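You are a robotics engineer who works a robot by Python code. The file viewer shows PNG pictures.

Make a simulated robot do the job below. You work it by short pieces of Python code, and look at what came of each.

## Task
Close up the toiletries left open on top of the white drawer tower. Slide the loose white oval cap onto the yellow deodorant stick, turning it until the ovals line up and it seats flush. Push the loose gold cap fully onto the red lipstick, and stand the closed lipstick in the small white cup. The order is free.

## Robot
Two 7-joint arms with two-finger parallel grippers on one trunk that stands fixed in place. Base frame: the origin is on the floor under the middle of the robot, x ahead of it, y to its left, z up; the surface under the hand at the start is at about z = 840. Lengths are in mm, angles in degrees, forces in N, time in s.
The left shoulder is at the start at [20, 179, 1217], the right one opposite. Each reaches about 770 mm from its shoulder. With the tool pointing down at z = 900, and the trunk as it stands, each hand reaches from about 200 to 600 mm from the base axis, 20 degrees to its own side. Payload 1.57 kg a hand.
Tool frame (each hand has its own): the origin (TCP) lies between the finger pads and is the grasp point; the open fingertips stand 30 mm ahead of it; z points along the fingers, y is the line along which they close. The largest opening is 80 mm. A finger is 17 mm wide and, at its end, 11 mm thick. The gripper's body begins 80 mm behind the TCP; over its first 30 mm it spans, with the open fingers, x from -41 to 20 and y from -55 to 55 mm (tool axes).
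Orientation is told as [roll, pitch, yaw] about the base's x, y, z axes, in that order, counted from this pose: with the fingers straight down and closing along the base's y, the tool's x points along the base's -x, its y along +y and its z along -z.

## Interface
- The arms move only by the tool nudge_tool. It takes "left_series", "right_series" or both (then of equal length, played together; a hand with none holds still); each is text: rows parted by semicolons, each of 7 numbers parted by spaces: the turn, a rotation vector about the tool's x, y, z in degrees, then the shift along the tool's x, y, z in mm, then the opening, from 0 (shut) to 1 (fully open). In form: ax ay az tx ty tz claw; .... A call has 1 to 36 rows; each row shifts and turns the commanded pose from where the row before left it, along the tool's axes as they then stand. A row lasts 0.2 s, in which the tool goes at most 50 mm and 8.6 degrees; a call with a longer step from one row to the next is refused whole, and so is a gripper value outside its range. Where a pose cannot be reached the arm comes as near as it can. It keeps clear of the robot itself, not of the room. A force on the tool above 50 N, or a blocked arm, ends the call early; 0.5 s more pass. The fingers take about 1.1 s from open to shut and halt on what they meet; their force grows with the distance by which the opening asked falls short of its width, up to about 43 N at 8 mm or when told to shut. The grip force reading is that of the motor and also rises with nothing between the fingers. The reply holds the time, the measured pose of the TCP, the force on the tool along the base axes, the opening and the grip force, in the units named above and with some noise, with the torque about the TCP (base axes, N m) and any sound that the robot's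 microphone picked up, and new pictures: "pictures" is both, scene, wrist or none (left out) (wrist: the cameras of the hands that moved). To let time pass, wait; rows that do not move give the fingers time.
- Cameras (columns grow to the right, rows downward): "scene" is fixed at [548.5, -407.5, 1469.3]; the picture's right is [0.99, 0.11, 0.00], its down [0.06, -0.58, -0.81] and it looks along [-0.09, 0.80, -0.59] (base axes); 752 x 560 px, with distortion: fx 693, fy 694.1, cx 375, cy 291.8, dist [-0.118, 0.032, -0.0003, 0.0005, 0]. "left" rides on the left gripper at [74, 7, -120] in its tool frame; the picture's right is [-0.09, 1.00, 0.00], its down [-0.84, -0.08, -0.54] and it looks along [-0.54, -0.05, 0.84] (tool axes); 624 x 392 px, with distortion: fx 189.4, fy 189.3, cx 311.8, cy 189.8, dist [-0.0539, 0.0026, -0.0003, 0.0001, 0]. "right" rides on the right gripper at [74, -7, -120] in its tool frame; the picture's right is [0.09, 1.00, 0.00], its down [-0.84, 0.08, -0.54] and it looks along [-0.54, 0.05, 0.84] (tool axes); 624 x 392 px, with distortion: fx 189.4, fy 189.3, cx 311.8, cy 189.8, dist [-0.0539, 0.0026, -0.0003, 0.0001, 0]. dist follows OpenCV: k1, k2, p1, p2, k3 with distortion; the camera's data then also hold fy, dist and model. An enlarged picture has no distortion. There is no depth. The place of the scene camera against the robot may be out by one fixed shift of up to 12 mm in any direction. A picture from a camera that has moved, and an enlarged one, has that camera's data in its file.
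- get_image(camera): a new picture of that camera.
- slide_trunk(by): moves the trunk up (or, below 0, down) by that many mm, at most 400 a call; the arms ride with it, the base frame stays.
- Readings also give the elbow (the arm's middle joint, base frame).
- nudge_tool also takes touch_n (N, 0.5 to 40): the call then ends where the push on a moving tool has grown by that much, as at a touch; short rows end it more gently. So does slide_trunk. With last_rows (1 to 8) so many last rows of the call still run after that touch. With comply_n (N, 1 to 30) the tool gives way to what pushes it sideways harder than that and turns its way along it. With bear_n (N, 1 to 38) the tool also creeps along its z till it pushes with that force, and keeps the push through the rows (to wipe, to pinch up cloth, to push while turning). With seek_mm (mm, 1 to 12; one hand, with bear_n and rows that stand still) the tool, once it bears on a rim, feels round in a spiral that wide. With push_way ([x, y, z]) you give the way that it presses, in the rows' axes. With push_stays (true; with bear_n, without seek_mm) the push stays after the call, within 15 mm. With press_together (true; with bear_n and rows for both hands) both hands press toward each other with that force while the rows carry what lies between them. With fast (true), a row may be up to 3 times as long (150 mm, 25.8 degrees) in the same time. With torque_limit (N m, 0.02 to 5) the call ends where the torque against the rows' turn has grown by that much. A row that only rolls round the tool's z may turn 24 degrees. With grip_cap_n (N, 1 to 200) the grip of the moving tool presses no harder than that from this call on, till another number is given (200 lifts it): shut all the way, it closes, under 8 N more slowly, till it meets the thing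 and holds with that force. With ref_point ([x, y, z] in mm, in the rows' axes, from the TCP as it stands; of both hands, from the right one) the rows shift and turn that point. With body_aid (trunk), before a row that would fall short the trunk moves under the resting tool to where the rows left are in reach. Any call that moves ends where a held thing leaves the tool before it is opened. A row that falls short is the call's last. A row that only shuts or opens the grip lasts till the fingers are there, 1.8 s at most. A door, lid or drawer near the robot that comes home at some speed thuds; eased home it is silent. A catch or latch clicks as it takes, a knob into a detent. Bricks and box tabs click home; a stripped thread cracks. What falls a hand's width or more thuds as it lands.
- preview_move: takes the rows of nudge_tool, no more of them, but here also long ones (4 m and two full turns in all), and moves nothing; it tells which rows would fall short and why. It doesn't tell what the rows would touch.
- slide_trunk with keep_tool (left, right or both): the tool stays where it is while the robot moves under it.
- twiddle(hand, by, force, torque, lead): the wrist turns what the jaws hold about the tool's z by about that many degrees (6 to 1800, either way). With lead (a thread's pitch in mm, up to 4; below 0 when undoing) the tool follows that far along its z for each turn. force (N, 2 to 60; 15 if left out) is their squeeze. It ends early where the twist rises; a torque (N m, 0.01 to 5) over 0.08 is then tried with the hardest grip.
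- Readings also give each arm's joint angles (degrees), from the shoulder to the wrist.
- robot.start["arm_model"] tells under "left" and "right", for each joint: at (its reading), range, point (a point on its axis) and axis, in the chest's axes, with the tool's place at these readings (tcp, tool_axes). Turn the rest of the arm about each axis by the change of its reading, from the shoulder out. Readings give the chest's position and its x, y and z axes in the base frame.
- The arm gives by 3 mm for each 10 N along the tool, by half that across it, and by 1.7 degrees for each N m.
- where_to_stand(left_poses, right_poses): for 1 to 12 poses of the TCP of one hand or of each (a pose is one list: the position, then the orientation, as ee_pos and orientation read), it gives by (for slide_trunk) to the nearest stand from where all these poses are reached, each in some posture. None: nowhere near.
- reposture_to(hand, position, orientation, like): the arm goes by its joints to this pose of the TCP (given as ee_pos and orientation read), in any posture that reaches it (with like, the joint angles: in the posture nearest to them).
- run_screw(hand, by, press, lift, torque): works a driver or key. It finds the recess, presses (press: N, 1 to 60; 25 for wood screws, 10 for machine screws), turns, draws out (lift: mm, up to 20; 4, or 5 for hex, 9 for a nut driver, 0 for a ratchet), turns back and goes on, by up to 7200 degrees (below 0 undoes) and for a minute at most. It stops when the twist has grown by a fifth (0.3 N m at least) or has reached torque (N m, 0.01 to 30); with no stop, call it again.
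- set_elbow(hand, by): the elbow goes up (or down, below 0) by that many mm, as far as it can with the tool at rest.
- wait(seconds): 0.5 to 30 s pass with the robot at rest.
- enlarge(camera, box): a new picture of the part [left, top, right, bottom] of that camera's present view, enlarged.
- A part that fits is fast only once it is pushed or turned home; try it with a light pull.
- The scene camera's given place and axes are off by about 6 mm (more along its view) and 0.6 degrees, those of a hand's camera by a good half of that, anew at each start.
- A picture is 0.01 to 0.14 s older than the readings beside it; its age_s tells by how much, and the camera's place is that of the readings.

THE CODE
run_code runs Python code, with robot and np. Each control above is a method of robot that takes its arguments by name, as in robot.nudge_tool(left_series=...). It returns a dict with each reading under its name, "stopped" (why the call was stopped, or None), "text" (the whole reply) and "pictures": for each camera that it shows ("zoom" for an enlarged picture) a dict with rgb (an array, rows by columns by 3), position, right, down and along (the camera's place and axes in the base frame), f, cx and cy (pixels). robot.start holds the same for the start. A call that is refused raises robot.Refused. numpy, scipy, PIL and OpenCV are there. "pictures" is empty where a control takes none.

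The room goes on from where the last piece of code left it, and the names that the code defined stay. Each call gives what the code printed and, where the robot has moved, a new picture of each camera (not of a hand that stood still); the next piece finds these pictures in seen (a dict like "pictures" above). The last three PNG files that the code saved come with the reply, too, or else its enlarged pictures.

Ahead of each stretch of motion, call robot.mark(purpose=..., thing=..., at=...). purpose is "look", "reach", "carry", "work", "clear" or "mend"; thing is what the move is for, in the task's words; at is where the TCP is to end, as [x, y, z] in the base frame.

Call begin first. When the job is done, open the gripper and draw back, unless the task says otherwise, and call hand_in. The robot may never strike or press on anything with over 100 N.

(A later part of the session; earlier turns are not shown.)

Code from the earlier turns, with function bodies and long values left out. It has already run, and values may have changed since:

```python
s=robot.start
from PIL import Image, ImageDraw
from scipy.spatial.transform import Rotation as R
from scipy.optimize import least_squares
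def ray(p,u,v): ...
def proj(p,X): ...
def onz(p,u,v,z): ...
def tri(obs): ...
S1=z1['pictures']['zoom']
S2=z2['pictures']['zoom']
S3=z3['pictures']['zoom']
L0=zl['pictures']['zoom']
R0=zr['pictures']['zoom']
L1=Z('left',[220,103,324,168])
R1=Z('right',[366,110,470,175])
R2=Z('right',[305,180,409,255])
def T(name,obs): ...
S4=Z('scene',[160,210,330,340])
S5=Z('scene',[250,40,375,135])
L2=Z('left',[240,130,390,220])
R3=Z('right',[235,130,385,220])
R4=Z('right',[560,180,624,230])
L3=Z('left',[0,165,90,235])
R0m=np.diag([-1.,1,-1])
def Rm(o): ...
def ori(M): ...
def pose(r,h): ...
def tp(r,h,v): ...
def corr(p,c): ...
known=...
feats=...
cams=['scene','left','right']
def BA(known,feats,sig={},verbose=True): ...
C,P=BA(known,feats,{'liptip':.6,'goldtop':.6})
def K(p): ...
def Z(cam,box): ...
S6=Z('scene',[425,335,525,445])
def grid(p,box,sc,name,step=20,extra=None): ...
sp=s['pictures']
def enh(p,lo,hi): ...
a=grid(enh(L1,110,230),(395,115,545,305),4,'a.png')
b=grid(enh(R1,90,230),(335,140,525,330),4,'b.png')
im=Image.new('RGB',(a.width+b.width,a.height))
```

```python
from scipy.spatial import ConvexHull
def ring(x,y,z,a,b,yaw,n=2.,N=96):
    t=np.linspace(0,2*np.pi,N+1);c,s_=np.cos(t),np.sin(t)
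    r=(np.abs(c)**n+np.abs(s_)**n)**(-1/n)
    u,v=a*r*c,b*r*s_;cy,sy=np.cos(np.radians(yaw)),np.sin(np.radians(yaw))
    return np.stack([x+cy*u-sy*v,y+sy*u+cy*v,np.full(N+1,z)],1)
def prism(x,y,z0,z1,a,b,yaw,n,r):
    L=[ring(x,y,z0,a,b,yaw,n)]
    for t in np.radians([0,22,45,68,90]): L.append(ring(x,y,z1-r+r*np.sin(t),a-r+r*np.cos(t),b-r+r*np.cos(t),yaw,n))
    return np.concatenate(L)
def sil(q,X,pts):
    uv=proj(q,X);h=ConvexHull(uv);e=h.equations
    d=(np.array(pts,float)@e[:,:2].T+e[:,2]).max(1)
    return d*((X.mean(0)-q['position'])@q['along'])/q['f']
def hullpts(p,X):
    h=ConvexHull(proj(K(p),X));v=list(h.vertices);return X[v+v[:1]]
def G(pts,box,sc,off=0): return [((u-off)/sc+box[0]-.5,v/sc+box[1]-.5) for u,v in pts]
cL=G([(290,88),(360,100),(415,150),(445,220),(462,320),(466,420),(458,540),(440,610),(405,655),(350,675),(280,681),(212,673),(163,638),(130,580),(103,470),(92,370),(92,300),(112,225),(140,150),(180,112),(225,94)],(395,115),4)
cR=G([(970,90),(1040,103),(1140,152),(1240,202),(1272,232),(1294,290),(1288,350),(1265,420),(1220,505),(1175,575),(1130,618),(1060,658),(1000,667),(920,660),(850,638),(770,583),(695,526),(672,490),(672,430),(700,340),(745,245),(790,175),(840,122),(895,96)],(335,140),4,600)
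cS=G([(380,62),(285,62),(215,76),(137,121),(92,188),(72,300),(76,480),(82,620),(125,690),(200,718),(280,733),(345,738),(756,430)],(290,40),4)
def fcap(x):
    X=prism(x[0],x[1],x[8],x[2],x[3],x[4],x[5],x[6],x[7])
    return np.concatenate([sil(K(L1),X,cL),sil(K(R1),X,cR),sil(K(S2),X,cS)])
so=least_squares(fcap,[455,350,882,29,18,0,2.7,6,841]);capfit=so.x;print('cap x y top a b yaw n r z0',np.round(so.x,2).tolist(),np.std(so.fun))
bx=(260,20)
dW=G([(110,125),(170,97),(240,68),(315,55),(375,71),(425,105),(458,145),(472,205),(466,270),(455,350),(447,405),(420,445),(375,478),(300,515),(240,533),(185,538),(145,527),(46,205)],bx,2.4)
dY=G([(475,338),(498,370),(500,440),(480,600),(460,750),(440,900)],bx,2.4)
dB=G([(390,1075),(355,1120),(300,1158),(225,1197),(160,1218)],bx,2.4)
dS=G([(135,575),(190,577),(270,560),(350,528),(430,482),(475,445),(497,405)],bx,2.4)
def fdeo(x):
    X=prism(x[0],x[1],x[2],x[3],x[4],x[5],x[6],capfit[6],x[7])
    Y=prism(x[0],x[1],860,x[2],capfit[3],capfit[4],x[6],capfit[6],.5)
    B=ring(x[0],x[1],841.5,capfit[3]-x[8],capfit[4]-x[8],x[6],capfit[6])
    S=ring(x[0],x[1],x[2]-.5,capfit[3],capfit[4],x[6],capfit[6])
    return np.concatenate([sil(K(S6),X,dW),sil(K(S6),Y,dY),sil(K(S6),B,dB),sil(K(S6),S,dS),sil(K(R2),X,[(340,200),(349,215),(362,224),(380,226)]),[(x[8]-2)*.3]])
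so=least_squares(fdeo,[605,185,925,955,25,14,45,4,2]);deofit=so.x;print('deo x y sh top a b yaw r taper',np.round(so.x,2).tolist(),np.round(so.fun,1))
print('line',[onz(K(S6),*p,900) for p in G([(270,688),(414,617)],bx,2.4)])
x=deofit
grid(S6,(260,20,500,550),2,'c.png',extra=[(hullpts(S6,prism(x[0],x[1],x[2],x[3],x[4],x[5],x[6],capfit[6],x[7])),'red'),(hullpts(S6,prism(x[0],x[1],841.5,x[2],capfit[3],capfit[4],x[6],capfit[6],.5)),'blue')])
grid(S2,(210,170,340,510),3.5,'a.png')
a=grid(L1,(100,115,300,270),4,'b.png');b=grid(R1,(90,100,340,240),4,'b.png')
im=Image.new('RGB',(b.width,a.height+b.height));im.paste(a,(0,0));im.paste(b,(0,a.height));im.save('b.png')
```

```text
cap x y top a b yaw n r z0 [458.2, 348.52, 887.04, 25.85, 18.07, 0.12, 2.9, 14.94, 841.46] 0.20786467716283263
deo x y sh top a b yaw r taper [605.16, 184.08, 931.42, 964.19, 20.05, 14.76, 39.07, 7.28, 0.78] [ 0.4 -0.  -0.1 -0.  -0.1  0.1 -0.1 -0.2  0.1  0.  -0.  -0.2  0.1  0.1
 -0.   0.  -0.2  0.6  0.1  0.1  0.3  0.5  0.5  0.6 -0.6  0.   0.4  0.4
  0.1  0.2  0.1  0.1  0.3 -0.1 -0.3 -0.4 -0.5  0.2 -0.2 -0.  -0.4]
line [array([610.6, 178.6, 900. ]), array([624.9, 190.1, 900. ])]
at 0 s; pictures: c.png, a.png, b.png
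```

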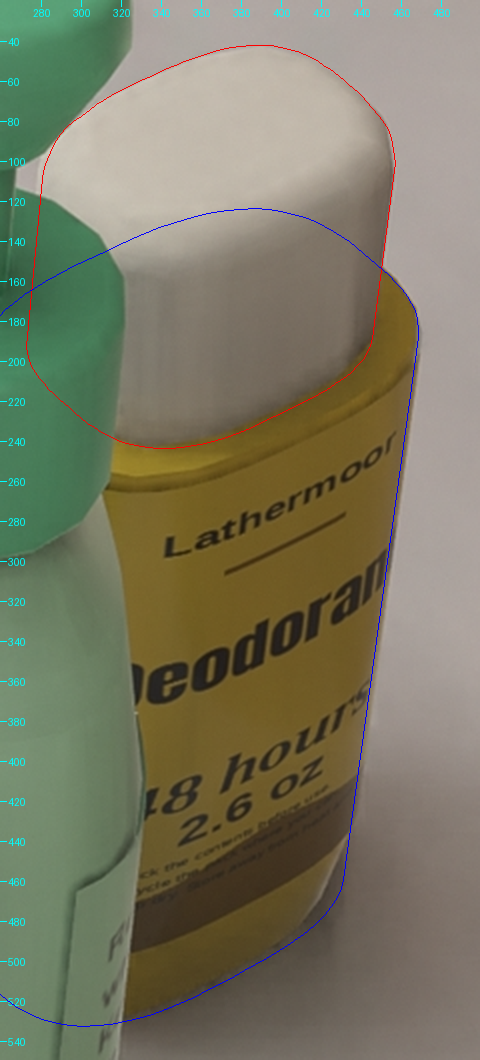

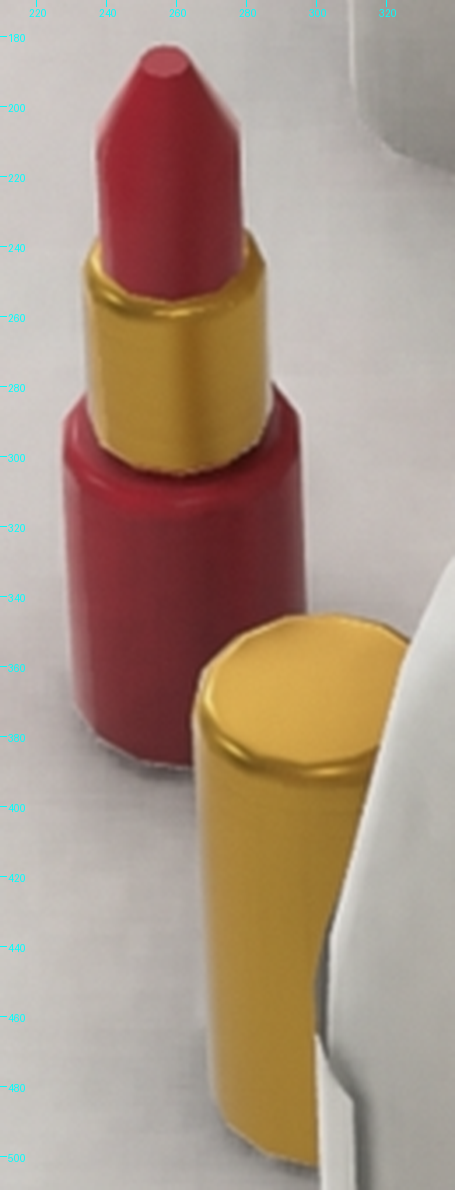

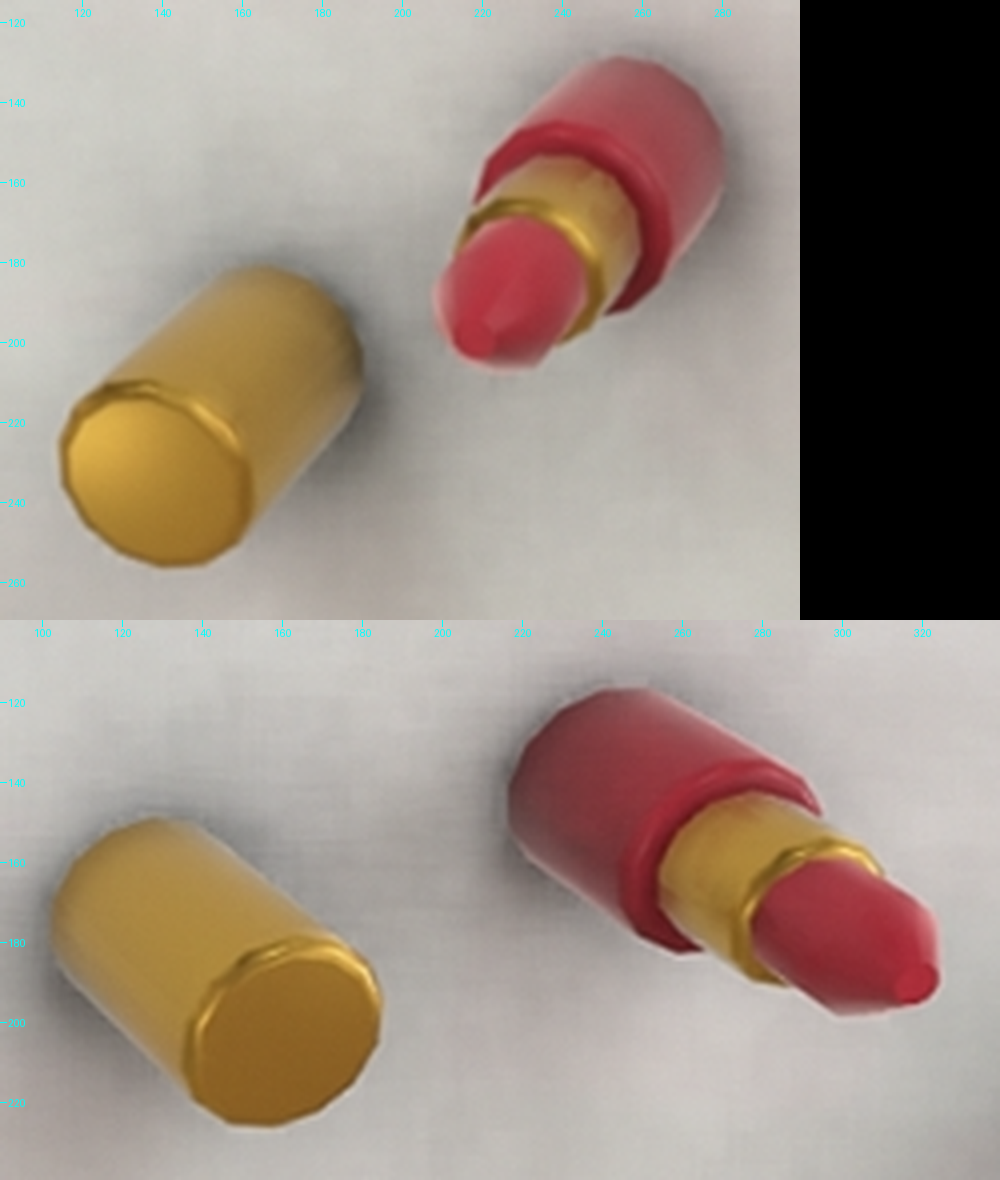

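```python
def G2(pts,box,sc,ox=0,oy=0): return [((u-ox)/sc+box[0]-.5,(v-oy)/sc+box[1]-.5) for u,v in pts]
gS=G2([(405,635),(372,619),(322,615),(275,622),(232,643),(203,675),(192,720),(198,850),(204,1000),(210,1095),(232,1135),(272,1160),(312,1167)],(210,170),3.5)
gL=G2([(265,266),(305,277),(345,312),(362,360),(352,405),(310,462),(255,530),(215,562),(172,568),(128,558),(88,528),(64,488),(59,445),(75,408),(140,340),(205,281)],(100,115),4)
gR=G2([(155,818),(200,828),(270,887),(345,950),(377,985),(381,1035),(360,1082),(315,1117),(265,1127),(220,1116),(188,1085),(120,1010),(62,945),(52,910),(70,865),(110,832)],(90,100),4,0,620)
lS=G2([(80,397),(63,430),(66,560),(71,700),(95,740),(140,763),(185,769),(280,387),(301,418),(304,520),(307,605)],(210,170),3.5)
lL=G2([(620,56),(665,66),(705,100),(723,145),(716,195),(690,243),(660,292),(625,311),(475,195),(487,158),(530,113),(578,68)],(100,115),4)
lR=G2([(610,689),(655,691),(720,728),(790,768),(820,805),(690,953),(645,935),(580,888),(522,838),(508,795),(525,745),(565,708)],(90,100),4,0,620)
vS=G2([(97,242),(84,275),(86,350),(89,415),(105,450),(140,469),(185,474),(228,464),(260,440),(272,405),(268,330),(266,265),(250,232)],(210,170),3.5)
vL=G2([(458,242),(472,212),(520,165),(560,155),(600,170),(630,205),(639,245),(625,283),(592,328),(568,341)],(100,115),4)
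vR=G2([(758,793),(800,808),(860,843),(882,870),(775,982),(738,965),(680,922),(660,885),(672,843),(712,806)],(90,100),4,0,620)
def fit_cyl(obs,x0,rr=1.2):
    f=lambda x:np.concatenate([sil(K(p),prism(x[0],x[1],x[2],x[3],x[4],x[4],0,2,rr),pts) for p,pts in obs])
    so=least_squares(f,x0);return so.x,float(np.std(so.fun))
gold,e=fit_cyl([(S2,gS),(L1,gL),(R1,gR)],[448,219,841,883,9.5]);print('gold',np.round(gold,2).tolist(),e)
lip,e=fit_cyl([(S2,lS),(L1,lL),(R1,lR)],[430,263,841,871,9.5]);print('lip',np.round(lip,2).tolist(),e)
slv,e=fit_cyl([(S2,vS),(L1,vL),(R1,vR)],[430,263,871,887,7.5]);print('sleeve',np.round(slv,2).tolist(),e)
S7=Z('scene',[215,400,320,492]);R5=Z('right',[315,75,385,130]);L4=Z('left',[150,90,215,145])
```

```text
gold [448.09, 219.27, 841.56, 883.35, 9.52] 0.34920525311807366
lip [430.37, 263.12, 842.13, 870.78, 9.65] 0.2554352060246764
sleeve [430.38, 263.24, 871.82, 888.14, 7.2] 0.17782754606412654
at 0 s; pictures: 017_zoom.png, 018_zoom.png, 019_zoom.png
```

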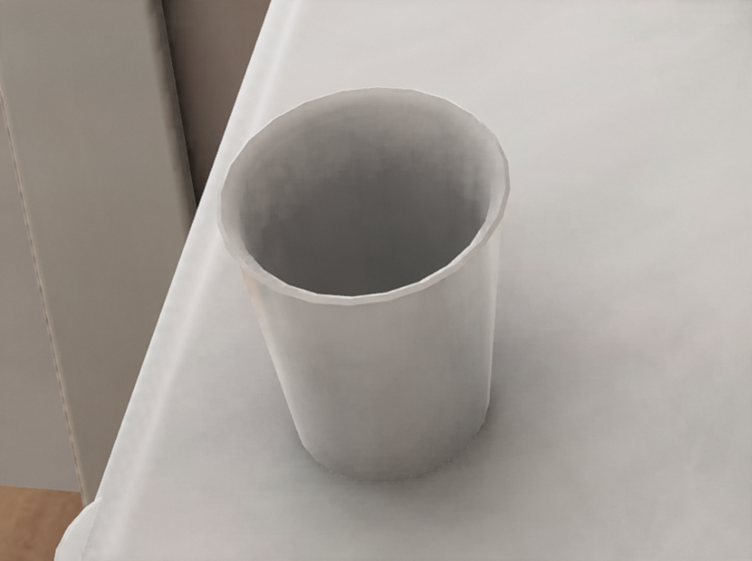

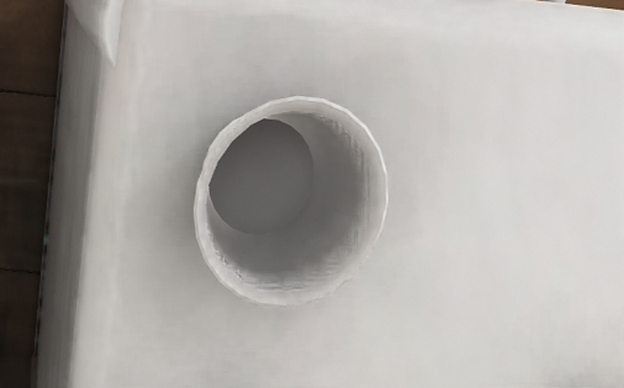

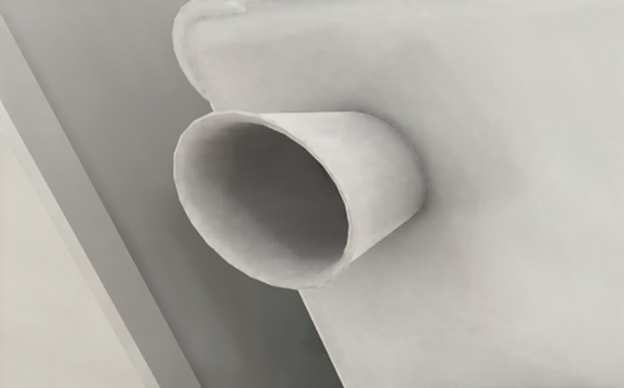

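```python
obs=[(S7,[(219,208),(240,150),(300,103),(378,87),(450,103),(500,145),(510,185),(490,240),(420,291),(350,304),(280,292),(235,256)]),
(R5,[(300,96),(350,111),(382,155),(387,195),(372,250),(330,295),(280,305),(230,289),(198,245),(196,190),(215,138),(255,106)]),
(L4,[(225,111),(190,124),(174,160),(185,210),(225,260),(295,289),(335,277),(354,230)])]
so=least_squares(lambda x:np.concatenate([sil(K(p),ring(x[0],x[1],x[2],x[3],x[3],0),q) for p,q in obs]),[375,96,900,26]);cup=so.x;print('cup rim',cup,np.std(so.fun))
so=least_squares(lambda x:sil(K(R5),ring(cup[0],cup[1],x[0],x[1],x[1],0),[(268,119),(298,134),(314,170),(306,208),(275,231),(245,232),(220,216)]),[845,16]);print('floor',so.x,np.std(so.fun))
print('lotion base',[onz(K(S1),u,v,841.5) for u,v in [(300,465),(325,487),(355,491),(385,470),(415,435),(432,400)]])
def Rt(yaw,tilt): # fingers lean forward (along heading yaw) by tilt
    return Rm([0,-tilt,yaw])
from scipy.interpolate import CubicSpline, PchipInterpolator
def rows_from(p0,M0,seq):
    out=[];p,M=p0,M0
    for q,N,g in seq:
        rv=np.degrees(R.from_matrix(M.T@N).as_rotvec());t=M.T@(q-p)
        out.append(' '.join('%.3f'%a for a in [*rv,*t])+' %.4f'%g);p,M=q,N
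    return '; '.join(out)
def bez(ctrl,n=400):
    from scipy.interpolate import BSpline
    c=np.array(ctrl,float);k=min(3,len(c)-1)
    t=np.r_[[0]*k,np.linspace(0,1,len(c)-k+1),[1]*k]
    return BSpline(t,c,k)(np.linspace(0,1,n))
def ss(t): t=np.clip(t,0,1);return t*t*(3-2*t)
def path(ctrl,M0,M1,g0,g1,n,rot=(0,.85),gr=(0,.7)):
    B=bez(ctrl);d=np.r_[0,np.cumsum(np.linalg.norm(np.diff(B,axis=0),axis=1))]
    rv=R.from_matrix(M0.T@M1).as_rotvec();seq=[]
    for i in range(1,n+1):
        t=i/n;q=np.array([np.interp(ss(t)*d[-1],d,B[:,j]) for j in range(3)])
        seq.append((q,M0@R.from_rotvec(rv*ss((t-rot[0])/(rot[1]-rot[0]))).as_matrix(),g0+(g1-g0)*np.clip((t-gr[0])/(gr[1]-gr[0]),0,1)))
    return seq
p0,M0=pose(s,'right')
for yaw,tilt in [(50,25),(50,30),(50,20)]:
    M=Rt(yaw,tilt);zt=M[:,2]
    tips=[[448.1,219.3,920],[448.1,219.3,870],[448.1,219.3,950],[430.4,263.2,950],[430.4,263.2,898],[430.4,263.2,980],[375,96,980],[375,96,902]]
    seq=[(np.array(t)-30*zt,M,.5) for t in tips]
    r=robot.preview_move(right_series=rows_from(p0,M0,seq));print(yaw,tilt,zt,r['text'])
p0,M0=pose(s,'left')
for tilt in (20,25,30):
    Ma=Rt(-90,tilt);Mb=Rt(-51,tilt)
    seq=[(np.array(t)-17*M[:,2],M,1) for t,M in [([458,348.5,930],Ma),([458,348.5,862],Ma),([470,330,1000],Ma),([605,184,1005],Mb),([605,184,950],Mb)]]
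    r=robot.preview_move(left_series=rows_from(p0,M0,seq));print(tilt,r['text'])
print(r.keys())
```

```text
cup rim [376.5  95.7 900.5  27.2] 0.34721621197707514
floor [849.7  16.4] 0.34564645587608805
lotion base [array([469.4,  84.2, 841.5]), array([483.3,  72.3, 841.5]), array([498.1,  71.4, 841.5]), array([511.5,  85.5, 841.5]), array([524.6, 108.8, 841.5]), array([531.6, 132.5, 841.5])]
50 25 [ 0.3  0.3 -0.9] every row is in reach
50 30 [ 0.3  0.4 -0.9] every row is in reach
50 20 [ 0.2  0.3 -0.9] every row is in reach
20 left hand would fall short: row 2, 3, 4, 5 (row 2: joint 1, 5 at its end (1 is at the shoulder); short by 64.0 mm and 0.0 degrees; another posture of the arm reaches the last pose; with body_aid the robot looks for a place from which the rows are in reach)
25 left hand would fall short: row 1, 2, 3, 4, 5 (row 1: joint 1, 5 at its end (1 is at the shoulder); short by 11.0 mm and 4.0 degrees; another posture of the arm reaches the last pose; with body_aid the robot looks for a place from which the rows are in reach)
30 left hand would fall short: row 1, 2, 3, 4, 5 (row 1: joint 1, 5 at its end (1 is at the shoulder); short by 22.0 mm and 8.0 degrees; another posture of the arm reaches the last pose; with body_aid the robot looks for a place from which the rows are in reach)
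dict_keys(['stopped', 'text', 'left hand would fall short', 'pictures'])
at 0 s; pictures: scene
```

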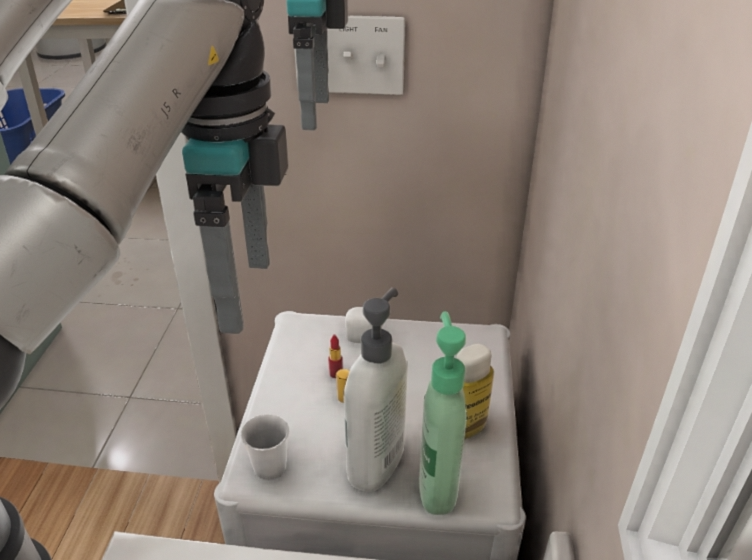

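```python
AM=s['arm_model']
def fk(h,q,cz=1217.7):
    m=AM[h];Rr=np.eye(3);t=np.array([0,0,cz]);pts=[]
    for i in range(7):
        a=np.array(m['axis'][i]);p=np.array(m['point'][i]);pts.append(Rr@p+t)
        Q=R.from_rotvec(a/np.linalg.norm(a)*np.radians(q[i]-m['at'][i])).as_matrix()
        t=t+Rr@(p-Q@p);Rr=Rr@Q
    return Rr@np.array(m['tcp'])+t,Rr@np.array(m['tool_axes']).T,np.array(pts)
def ik(h,p,M,q0,cz=1217.7,w=.01):
    rg=np.array(AM[h]['range'])
    def f(q):
        a,B,_=fk(h,q,cz);return np.r_[a-p,3*np.degrees(R.from_matrix(M.T@B).as_rotvec()),w*(q-q0)]
    so=least_squares(f,np.clip(q0,rg[:,0]+2.1,rg[:,1]-2.1),bounds=(rg[:,0]+2,rg[:,1]-2),max_nfev=60)
    return so.x,np.linalg.norm(so.fun[:6])
tilt=22;Ma=Rt(-90,tilt);Mb=Rt(-51,tilt)
tg=[(np.array(t)-17*M[:,2],M) for t,M in [([458,348.5,930],Ma),([458,348.5,862],Ma),([470,330,1000],Ma),([605,184,1005],Mb),([605,184,950],Mb)]]
for dz in (0,-60,-120,-180):
    q=np.array(s['left_joint angles'],float);print('trunk',dz)
    for p,M in tg:
        q,e=ik('left',p,M,q,1217.7+dz);print('  ',q,round(e,1),fk('left',q,1217.7+dz)[2][3])
q=np.array([70,50,-60,60,90,-70,0.]);print('other')
for p,M in tg:
    q,e=ik('left',p,M,q);print('  ',q,round(e,1),fk('left',q)[2][3])
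S8=Z('scene',[130,0,400,230])
def ony(p,u,v,y):
    o,d=ray(K(p),u,v);return o+d*(y-o[1])/d[1]
print([ony(sp['scene'],u,v,y) for u,v,y in [(277,140,10),(280,183,10),(285,126,46),(287,167,46)]])
```

```text
trunk 0
   [ -64.   135.    16.3   66.4  162.   -57.7 -110.9] 8.3 [ 222.1  379.3 1286.1]
   [ -64.   135.1   10.5   77.8  162.   -39.  -110.9] 38.7 [ 220.9  381.  1284.7]
   [ -58.4  138.1   17.9   62.6  162.   -68.  -106.5] 0.0 [ 223.6  367.3 1311.2]
   [-64.  145.   40.2  73.  135.9 -40.  -36.4] 38.0 [ 253.2  331.3 1307.4]
   [-64.  145.   32.5  79.5 138.1 -28.  -37.4] 56.5 [ 252.7  333.8 1304.6]
trunk -60
   [ -64.   127.8   35.8   63.3  143.8  -71.9 -100. ] 0.0 [ 202.1  399.2 1221. ]
   [ -64.   135.    15.6   67.8  162.   -55.5 -111. ] 11.4 [ 221.7  379.8 1225.8]
   [ -51.3  139.3   16.7   61.3  162.   -75.1 -104.1] 0.0 [ 213.3  363.1 1277.7]
   [-64.  145.   50.2  66.2 131.6 -53.2 -34.7] 27.2 [ 253.5  328.4 1251.4]
   [-64.  145.   41.   72.4 135.6 -41.1 -36.3] 36.8 [ 253.3  331.  1247.7]
trunk -120
   [-60.6 125.4  45.5  62.5 136.3 -81.8 -93.9] 0.0 [ 190.9  404.9 1171.3]
   [ -64.   128.9   32.7   63.1  146.5  -70.2 -101.6] 0.0 [ 205.4  396.2 1161.7]
   [-50.9 134.8  33.9  56.4 148.1 -87.  -95.2] 0.0 [ 202.7  374.7 1216. ]
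   [-64.  145.   61.5  60.4 125.7 -64.8 -32.7] 24.8 [ 253.1  325.9 1196.3]
   [-64.  145.   51.1  65.6 131.1 -54.2 -34.5] 26.7 [ 253.5  328.2 1191.8]
trunk -180
   [-56.6 126.8  50.2  58.3 134.5 -91.  -91.4] 0.0 [ 190.   399.5 1128. ]
   [-63.2 124.3  49.1  62.8 133.9 -81.8 -93.2] 0.0 [ 190.6  407.6 1103.2]
   [ -53.8  135.1   52.    46.8  137.5 -100.4  -90.6] 0.0 [ 209.5  369.  1154.6]
   [-64.  145.   73.5  56.3 118.7 -74.3 -30.7] 29.9 [ 251.9  324.  1141.8]
   [-64.  145.   62.4  60.  125.1 -65.7 -32.5] 25.0 [ 253.   325.7 1136.8]
other
   [ 64.3  56.6 -61.1  60.6  96.6 -89.1 -89.8] 0.0 [ 188.9  408.7 1151.7]
   [ 58.5  52.2 -62.2  52.8  96.  -82.  -96.1] 0.0 [ 195.8  394.  1125.4]
   [ 72.8  55.2 -60.2  62.6  96.2 -97.  -83.3] 0.0 [ 202.   404.4 1176. ]
   [ 80.2  28.3 -64.6  47.   82.1 -81.  -35.8] 0.0 [ 286.7  294.6 1183.9]
   [ 74.9  27.4 -65.1  44.9  81.5 -75.1 -38.3] 0.0 [ 284.1  290.2 1158.7]
[array([ 440.5,   10. , 1286.1]), array([ 440.2,   10. , 1253.3]), array([ 438.1,   46. , 1281.6]), array([ 437.4,   46. , 1248.7])]
at 0 s; pictures: 027_zoom.png
```

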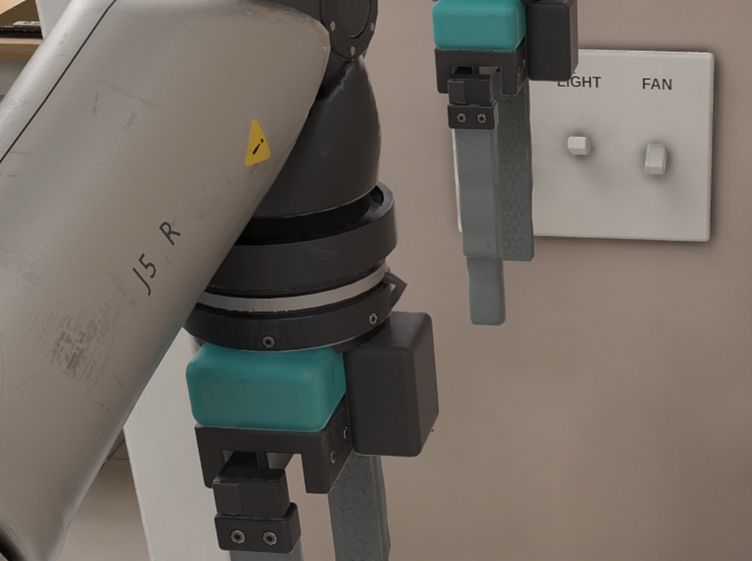

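```python
print('frame',[ony(sp['scene'],u,v,590) for u,v in [(160,190),(190,170),(218,470),(235,425)]])
print('floor line',[onz(K(sp['left']),u,v,0) for u,v in [(346,130),(345,80),(343,30)]])
hp=np.array([[0,55,30],[0,-55,30],[20,62,-80],[20,-62,-80],[-41,25,-100],[-41,-25,-100],[90,7,-120],[20,62,-130],[20,-62,-130],[-20,62,-130],[-20,-62,-130]],float)
q0=np.array(s['left_joint angles'],float)
for tcp,yaw,tilt in [([458,360,960],-90,20),([420,360,1020],-80,15),([400,360,1060],-60,10),([380,350,1060],-60,5),([370,340,1060],-60,0)]:
  for like in ([70,50,-60,60,90,-70,-60.],[90,60,-85,70,90,-90,-60.],[45,50,-40,70,90,-90,-60.]):
    q1,e=ik('left',np.array(tcp,float),Rt(yaw,tilt),np.array(like));ys=[];tc=[]
    for t in np.linspace(0,1,21):
        p,M,pts=fk('left',q0+(q1-q0)*t);H=p+hp@M.T;ys.append(max(H[:,1].max(),pts[5,1]+45));tc.append(p)
    tc=np.array(tc);print(tcp,q1,round(e,1),'max y',round(max(ys)),'mid',tc[10],'minz',tc[:,2].min().round())
```

```text
frame [array([ 78.7, 590. , 934.1]), array([138.7, 590. , 974.1]), array([ 82.9, 590. , 208.9]), array([144. , 590. , 367.3])]
floor line [array([694.1, 590.8,   0. ]), array([387.9, 585.4,   0. ]), array([139.2, 577.2,   0. ])]
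[458, 360, 960] [ 67.1  57.6 -63.1  62.1  96.  -90.2 -88.3] 0.0 max y 633 mid [ 316.4  529.2 1046.7] minz 953.0
[458, 360, 960] [ 76.9  59.3 -80.7  62.1 105.1 -84.5 -89.3] 0.0 max y 636 mid [ 315.   523.3 1035.9] minz 949.0
[458, 360, 960] [ 57.2  53.3 -42.4  62.1  83.8 -97.9 -88.3] 0.0 max y 630 mid [ 317.3  534.8 1055.1] minz 955.0
[420, 360, 1020] [ 70.2  69.1 -62.1  83.6  95.9 -92.6 -66.5] 0.0 max y 594 mid [ 311.6  503.5 1084.9] minz 1014.0
[420, 360, 1020] [ 85.7  70.8 -83.2  83.6 102.1 -86.7 -67.4] 0.0 max y 600 mid [ 307.7  503.7 1075. ] minz 1010.0
[420, 360, 1020] [  54.2   63.7  -37.3   83.6   86.4 -101.6  -66.3] 0.0 max y 588 mid [ 314.9  501.7 1090.2] minz 1016.0
[400, 360, 1060] [ 74.2  73.5 -60.7  94.4  93.1 -96.7 -39.4] 0.0 max y 574 mid [ 305.6  491.5 1104.4] minz 1051.0
[400, 360, 1060] [ 91.7  75.1 -82.6  94.4  97.6 -91.3 -39.9] 0.0 max y 582 mid [ 300.2  494.4 1095.4] minz 1045.0
[400, 360, 1060] [  55.7   67.9  -35.1   94.4   85.5 -105.5  -39.6] 0.0 max y 567 mid [ 310.2  486.5 1108.3] minz 1054.0
[380, 350, 1060] [  74.6   74.1  -61.4  100.9   91.3 -100.2  -33.9] 0.0 max y 563 mid [ 297.2  481.7 1102.2] minz 1051.0
[380, 350, 1060] [ 92.6  75.6 -83.2 100.9  95.3 -94.9 -34.2] 0.0 max y 572 mid [ 292.1  484.9 1093.8] minz 1046.0
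[380, 350, 1060] [  55.5   68.7  -35.8  100.9   84.6 -108.9  -34.2] 0.0 max y 555 mid [ 301.8  476.3 1105.5] minz 1054.0
[370, 340, 1060] [  75.9   72.4  -62.6  104.3   89.3 -104.5  -29.2] 0.0 max y 557 mid [ 290.1  475.1 1096.1] minz 1048.0
[370, 340, 1060] [ 93.4  73.9 -83.9 104.3  93.3 -98.8 -29.3] 0.0 max y 565 mid [ 286.6  476.9 1087.8] minz 1043.0
[370, 340, 1060] [  58.    67.3  -39.   104.3   83.1 -113.   -29.8] 0.0 max y 550 mid [ 293.2  471.2 1099.2] minz 1050.0
at 0 s; pictures: none, as the robot has not moved
```

```python
def stack(x,y,z0,z1,a,b,yaw=0,n=2):
    L=[ring(x,y,z,a,b,yaw,n,32) for z in np.linspace(z0,z1,max(2,int((z1-z0)/4)+1))]
    L+=[ring(x,y,z1,a*k,b*k,yaw,n,16) for k in (.1,.55)]
    return np.concatenate(L)
def seg(a,b,r): return np.concatenate([stack(p[0],p[1],p[2]-r,p[2]+r,r,r) for p in np.linspace(a,b,8)])
OB={'lotion':np.concatenate([stack(499.5,112,841,1010,45,26,63,2.9),stack(499.5,112,1010,1073,17,17),seg([499.5,112,1067],[513,154,1066],5)]),
'green':np.concatenate([stack(573,74,841,1015,34,22,90,2.9),stack(572,74,1010,1074,17,17),seg([572,74,1067],[566,117,1066],5)]),
'deo':np.concatenate([stack(605.2,184,841,931,26,18,39,2.9),stack(605.2,184,931,964,20.5,15,39,2.9)]),
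'lip':np.concatenate([stack(430.4,263.2,841,871,9.7,9.7),stack(430.4,263.2,871,909,7.2,7.2)]),
'gold':stack(448.1,219.3,841,883.3,9.6,9.6),'wcap':stack(458.2,348.5,841,887,26,18,0,2.9),
'cup':ring(376.5,95.7,900.5,26.5,26.5,0)}
def boxes(h,w):
    sy=7 if h=='left' else -7;k=w/2
    B=[([-41,-55,-140],[20,55,-80]),([-42,-42,-250],[42,42,-130]),([20,sy-22,-150],[92,sy+22,-108])]
    for sg in (1,-1):
        for t,z0,z1,xx in ((11.5,-2,30,8.5),(17,-65,-2,9),(22,-85,-60,11)):
            ys=sorted([sg*k,sg*(k+t)]);B.append(([-xx,ys[0],z0],[xx,ys[1],z1]))
    return B
def clear(h,seq,skip=()):
    out={}
    for n,X in OB.items():
        if n in skip: continue
        best=(1e9,0,0)
        for i,(p,M,g) in enumerate(seq):
            Y=(X-p)@M
            for j,(lo,hi) in enumerate(boxes(h,g*80)):
                d=np.linalg.norm(np.maximum(np.maximum(np.array(lo)-Y,Y-np.array(hi)),0),axis=1).min()
                if d<best[0]: best=(round(float(d),1),i,j)
        out[n]=best
    return out
def maxstep(rows):
    A=np.array([[float(a) for a in r.split()] for r in rows.split(';')]);return len(A),np.linalg.norm(A[:,:3],axis=1).max().round(1),np.linalg.norm(A[:,3:6],axis=1).max().round(1)
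MR=Rt(50,25);zR=MR[:,2]
gR_=np.array([448.1,219.3,869.5])-30*zR;pre=gR_-45*zR
p0,M0=pose(s,'right')
seq=path([p0,[392,110,1090],pre-60*zR,pre],M0,MR,1,.45,14)
print(clear('right',seq),clear('right',[(gR_,MR,.45)]));rows=rows_from(p0,M0,seq);print(maxstep(rows),robot.preview_move(right_series=rows)['text'])
```

```text
{'lotion': (27.3, 13, 0), 'green': (101.9, 10, 0), 'deo': (117.3, 13, 6), 'lip': (29.0, 13, 3), 'gold': (31.7, 13, 6), 'wcap': (108.7, 13, 3), 'cup': (80.2, 10, 6)} {'lotion': (24.1, 0, 0), 'green': (103.0, 0, 0), 'deo': (103.2, 0, 0), 'lip': (9.6, 0, 3), 'gold': (8.4, 0, 3), 'wcap': (88.5, 0, 3), 'cup': (55.2, 0, 2)}
(14, np.float64(6.9), np.float64(30.9)) every row is in reach
at 0 s; pictures: scene
```

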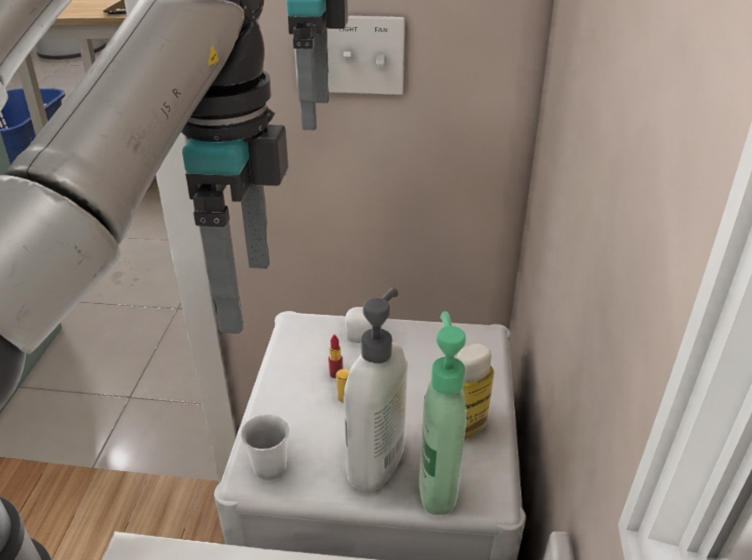

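```python
robot.mark(purpose='reach',thing='gold cap',at=gR_.tolist())
r1=robot.nudge_tool(right_series=rows);print(r1['text']);print(pre,ori(MR))
cmd={'right':(pre.copy(),MR)}
R6=Z('right',[250,110,390,220]);S9=Z('scene',[280,295,400,415])
```

```text
clock: 3.2
left_ee_pos: [395.9, 390.3, 1186.7]
left_orientation: [0.0, -0.1, 0.0]
left_ft_force: [-0.2, 0.7, 0.5]
left_torque: [0.01, 0.01, 0.01]
left_opening: 80.0
left_gripper_force: 0.0
left_joint angles: [-27.4, 126.8, 29.1, 79.8, 122.2, -92.3, 8.3]
left_elbow: [126.9, 405.3, 1371.8]
right_ee_pos: [428.4, 194.9, 936.9]
right_orientation: [-0.1, -24.9, 49.8]
right_ft_force: [-0.8, -0.3, 0.8]
right_torque: [-0.02, 0.0, 0.02]
right_opening: 35.2
right_gripper_force: 0.2
right_joint angles: [79.0, -3.8, -94.2, 76.8, 65.6, -63.4, 35.8]
right_elbow: [301.5, -130.3, 1160.7]
right joints allow a turn about the tool's z of: [160.0, -210.0]
trunk travel left (down, up): [-271.0, 299.0]
chest position: [0.0, -0.1, 1218.0]
chest axes: [[1.0, 0.0, 0.0], [0.0, 1.0, 0.0], [0.0, 0.0, 1.0]]
[427.7 195.  937.5] [  0. -25.  50.]
at 3 s; pictures: scene, right, 031_zoom.png, 032_zoom.png
```

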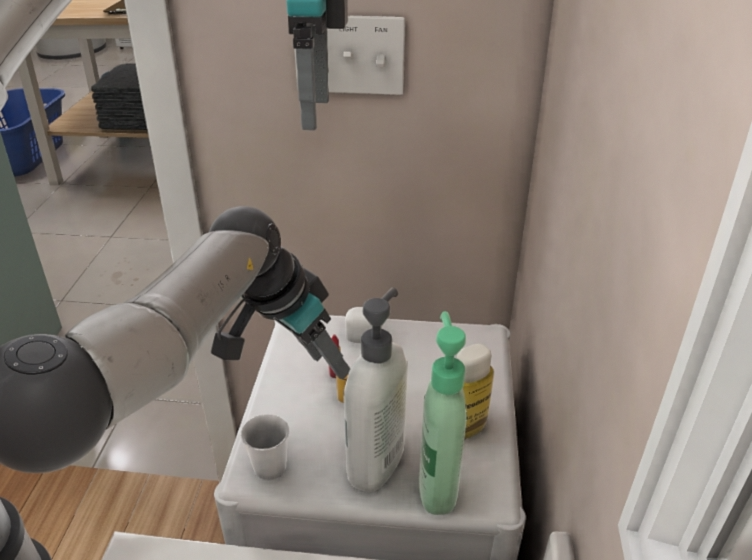

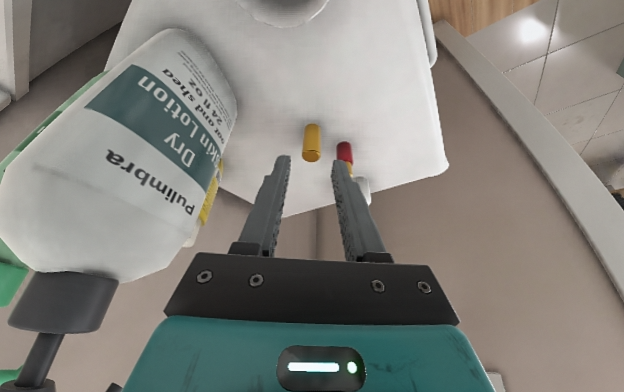

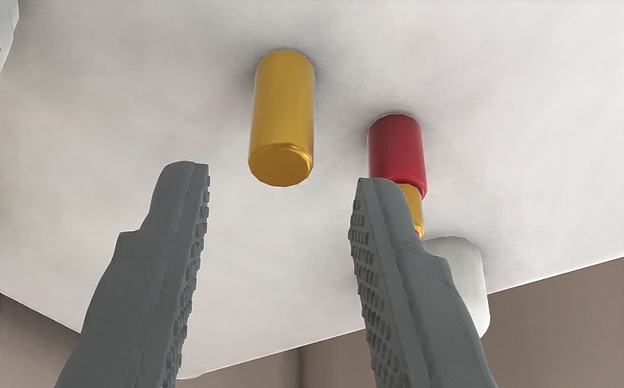

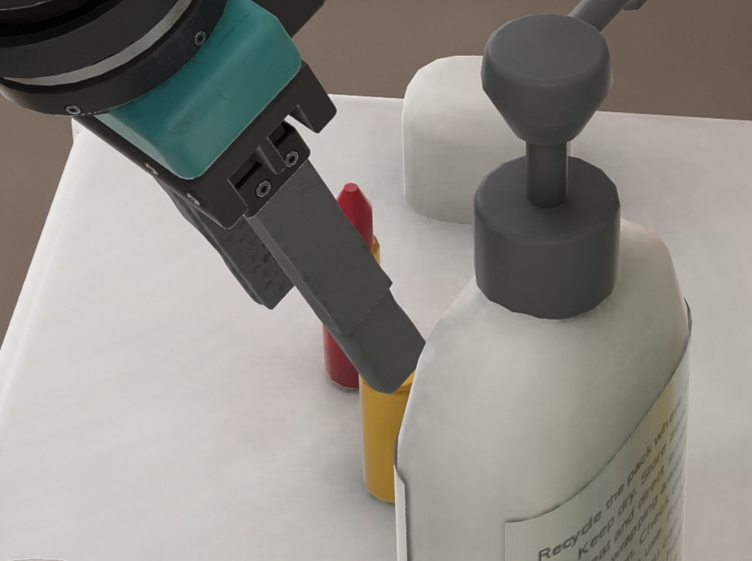

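```python
def cyl(x,y,z0,z1,r): return prism(x,y,z0,z1,r,r,0,2,1.2)
def fing(r,h):
    k=r[h+'_opening']/2;out=[]
    for sg in (1,-1):
        out.append((np.array([tp(r,h,v) for v in [[8.5,sg*k,0],[8.5,sg*k,30],[-8.5,sg*k,30],[-8.5,sg*k,0]]]),'lime'))
    return out
def mod(p,r): return [(hullpts(p,cyl(*gold)),'blue'),(hullpts(p,cyl(*lip)),'blue'),(hullpts(p,cyl(*slv)),'blue')]+fing(r,'right')
grid(R6,(160,30,460,260),4,'a.png',extra=mod(R6,r1));grid(S9,(220,170,450,520),3,'b.png',extra=mod(S9,r1));
print(r1['right_opening'])
```

```text
35.2
at 3 s; pictures: a.png, b.png
```

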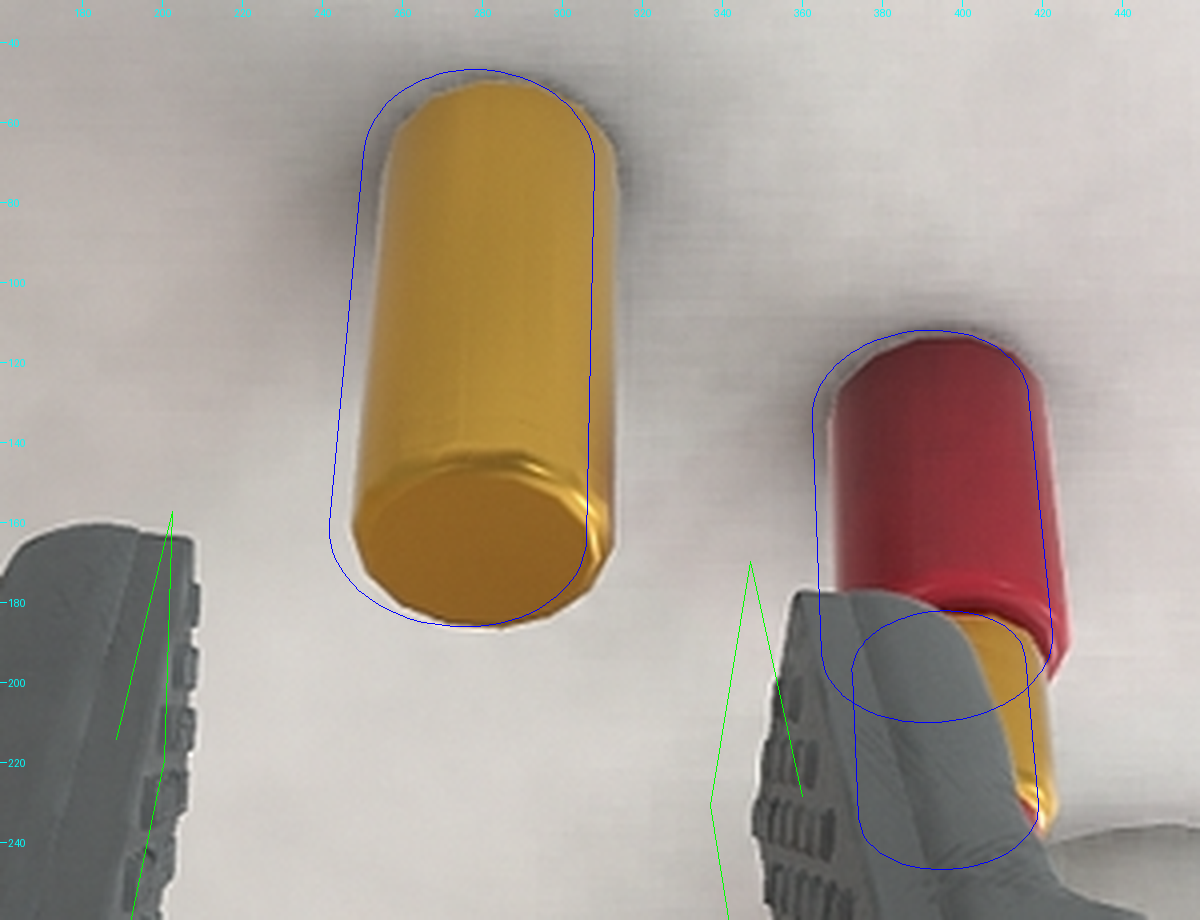

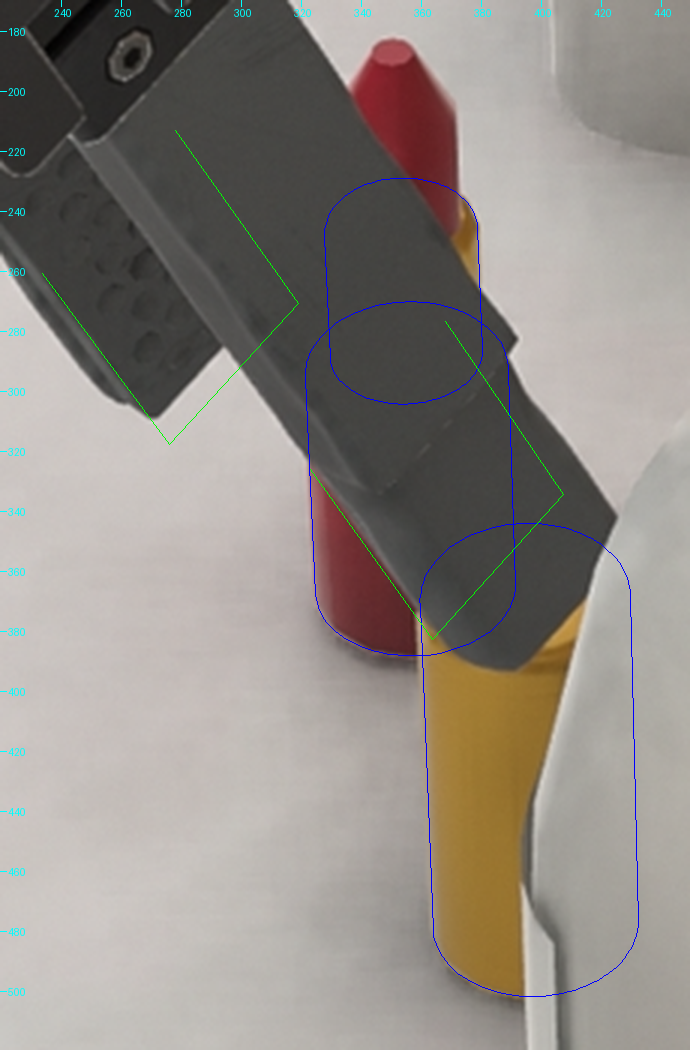

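```python
def rel(p,r,h):
    t,M=pose(r,h);B=np.stack([p['right'],p['down'],p['along']],1)
    return (M.T@(p['position']-t)).round(2).tolist(),np.degrees(R.from_matrix(M.T@B).as_rotvec()).round(2).tolist()
print(rel(R3,s,'right'),rel(R6,r1,'right'),rel(seen['right'],r1,'right'),rel(L2,s,'left'),sep='\n')
g=robot.get_image(camera='right');print(g.keys(),g['text'],rel(g['pictures']['right'],r1,'right'))
R7=Z('right',[250,110,390,220]);print(rel(R7,r1,'right'))
print([(p['f'],p['cx'],p['cy']) for p in (R3,R6,R7)])
for p,r,pts in ((R3,s,[(124,108),(127,177),(514,142),(497,205)]),(R6,r1,[(207,164),(358,177),(348,240)]),(L2,s,[(106,145),(122,208),(481,114),(479,183)])):
    t,M=pose(r,p['cam'])
    for u,v in pts:
        o,d=ray(K(p),u,v);o=M.T@(o-t);d=M.T@d;print(o+d*(30-o[2])/d[2],end=' ')
    print()
```

```text
([72.81, -8.08, -121.29], [-26.67, -24.18, 82.28])
([72.08, -5.73, -122.2], [-26.61, -24.23, 82.1])
([72.08, -5.73, -122.2], [-26.61, -24.23, 82.1])
([72.99, 6.0, -119.83], [-24.75, -27.1, 92.36])
dict_keys(['stopped', 'text', 'taken', 'pictures']) taken ([72.08, -5.73, -122.2], [-26.61, -24.23, 82.1])
([72.08, -5.73, -122.2], [-26.61, -24.23, 82.1])
[(777.2, 319.6, 255.9), (657.5, 282.5, 282.3), (657.5, 282.5, 282.3)]
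[  7.9 -40.2  30. ] [ -7.8 -40.2  30. ] [ 7.6 40.4 30. ] [-7.5 40.2 30. ] 
[  6.9 -16.5  30. ] [ 6.9 20.6 30. ] [-10.9  20.8  30. ] 
[  8.  -40.3  30. ] [ -7.6 -40.2  30. ] [ 8.1 40.1 30. ] [-8.3 40.2 30. ]
at 3 s; pictures: 035_zoom.png
```

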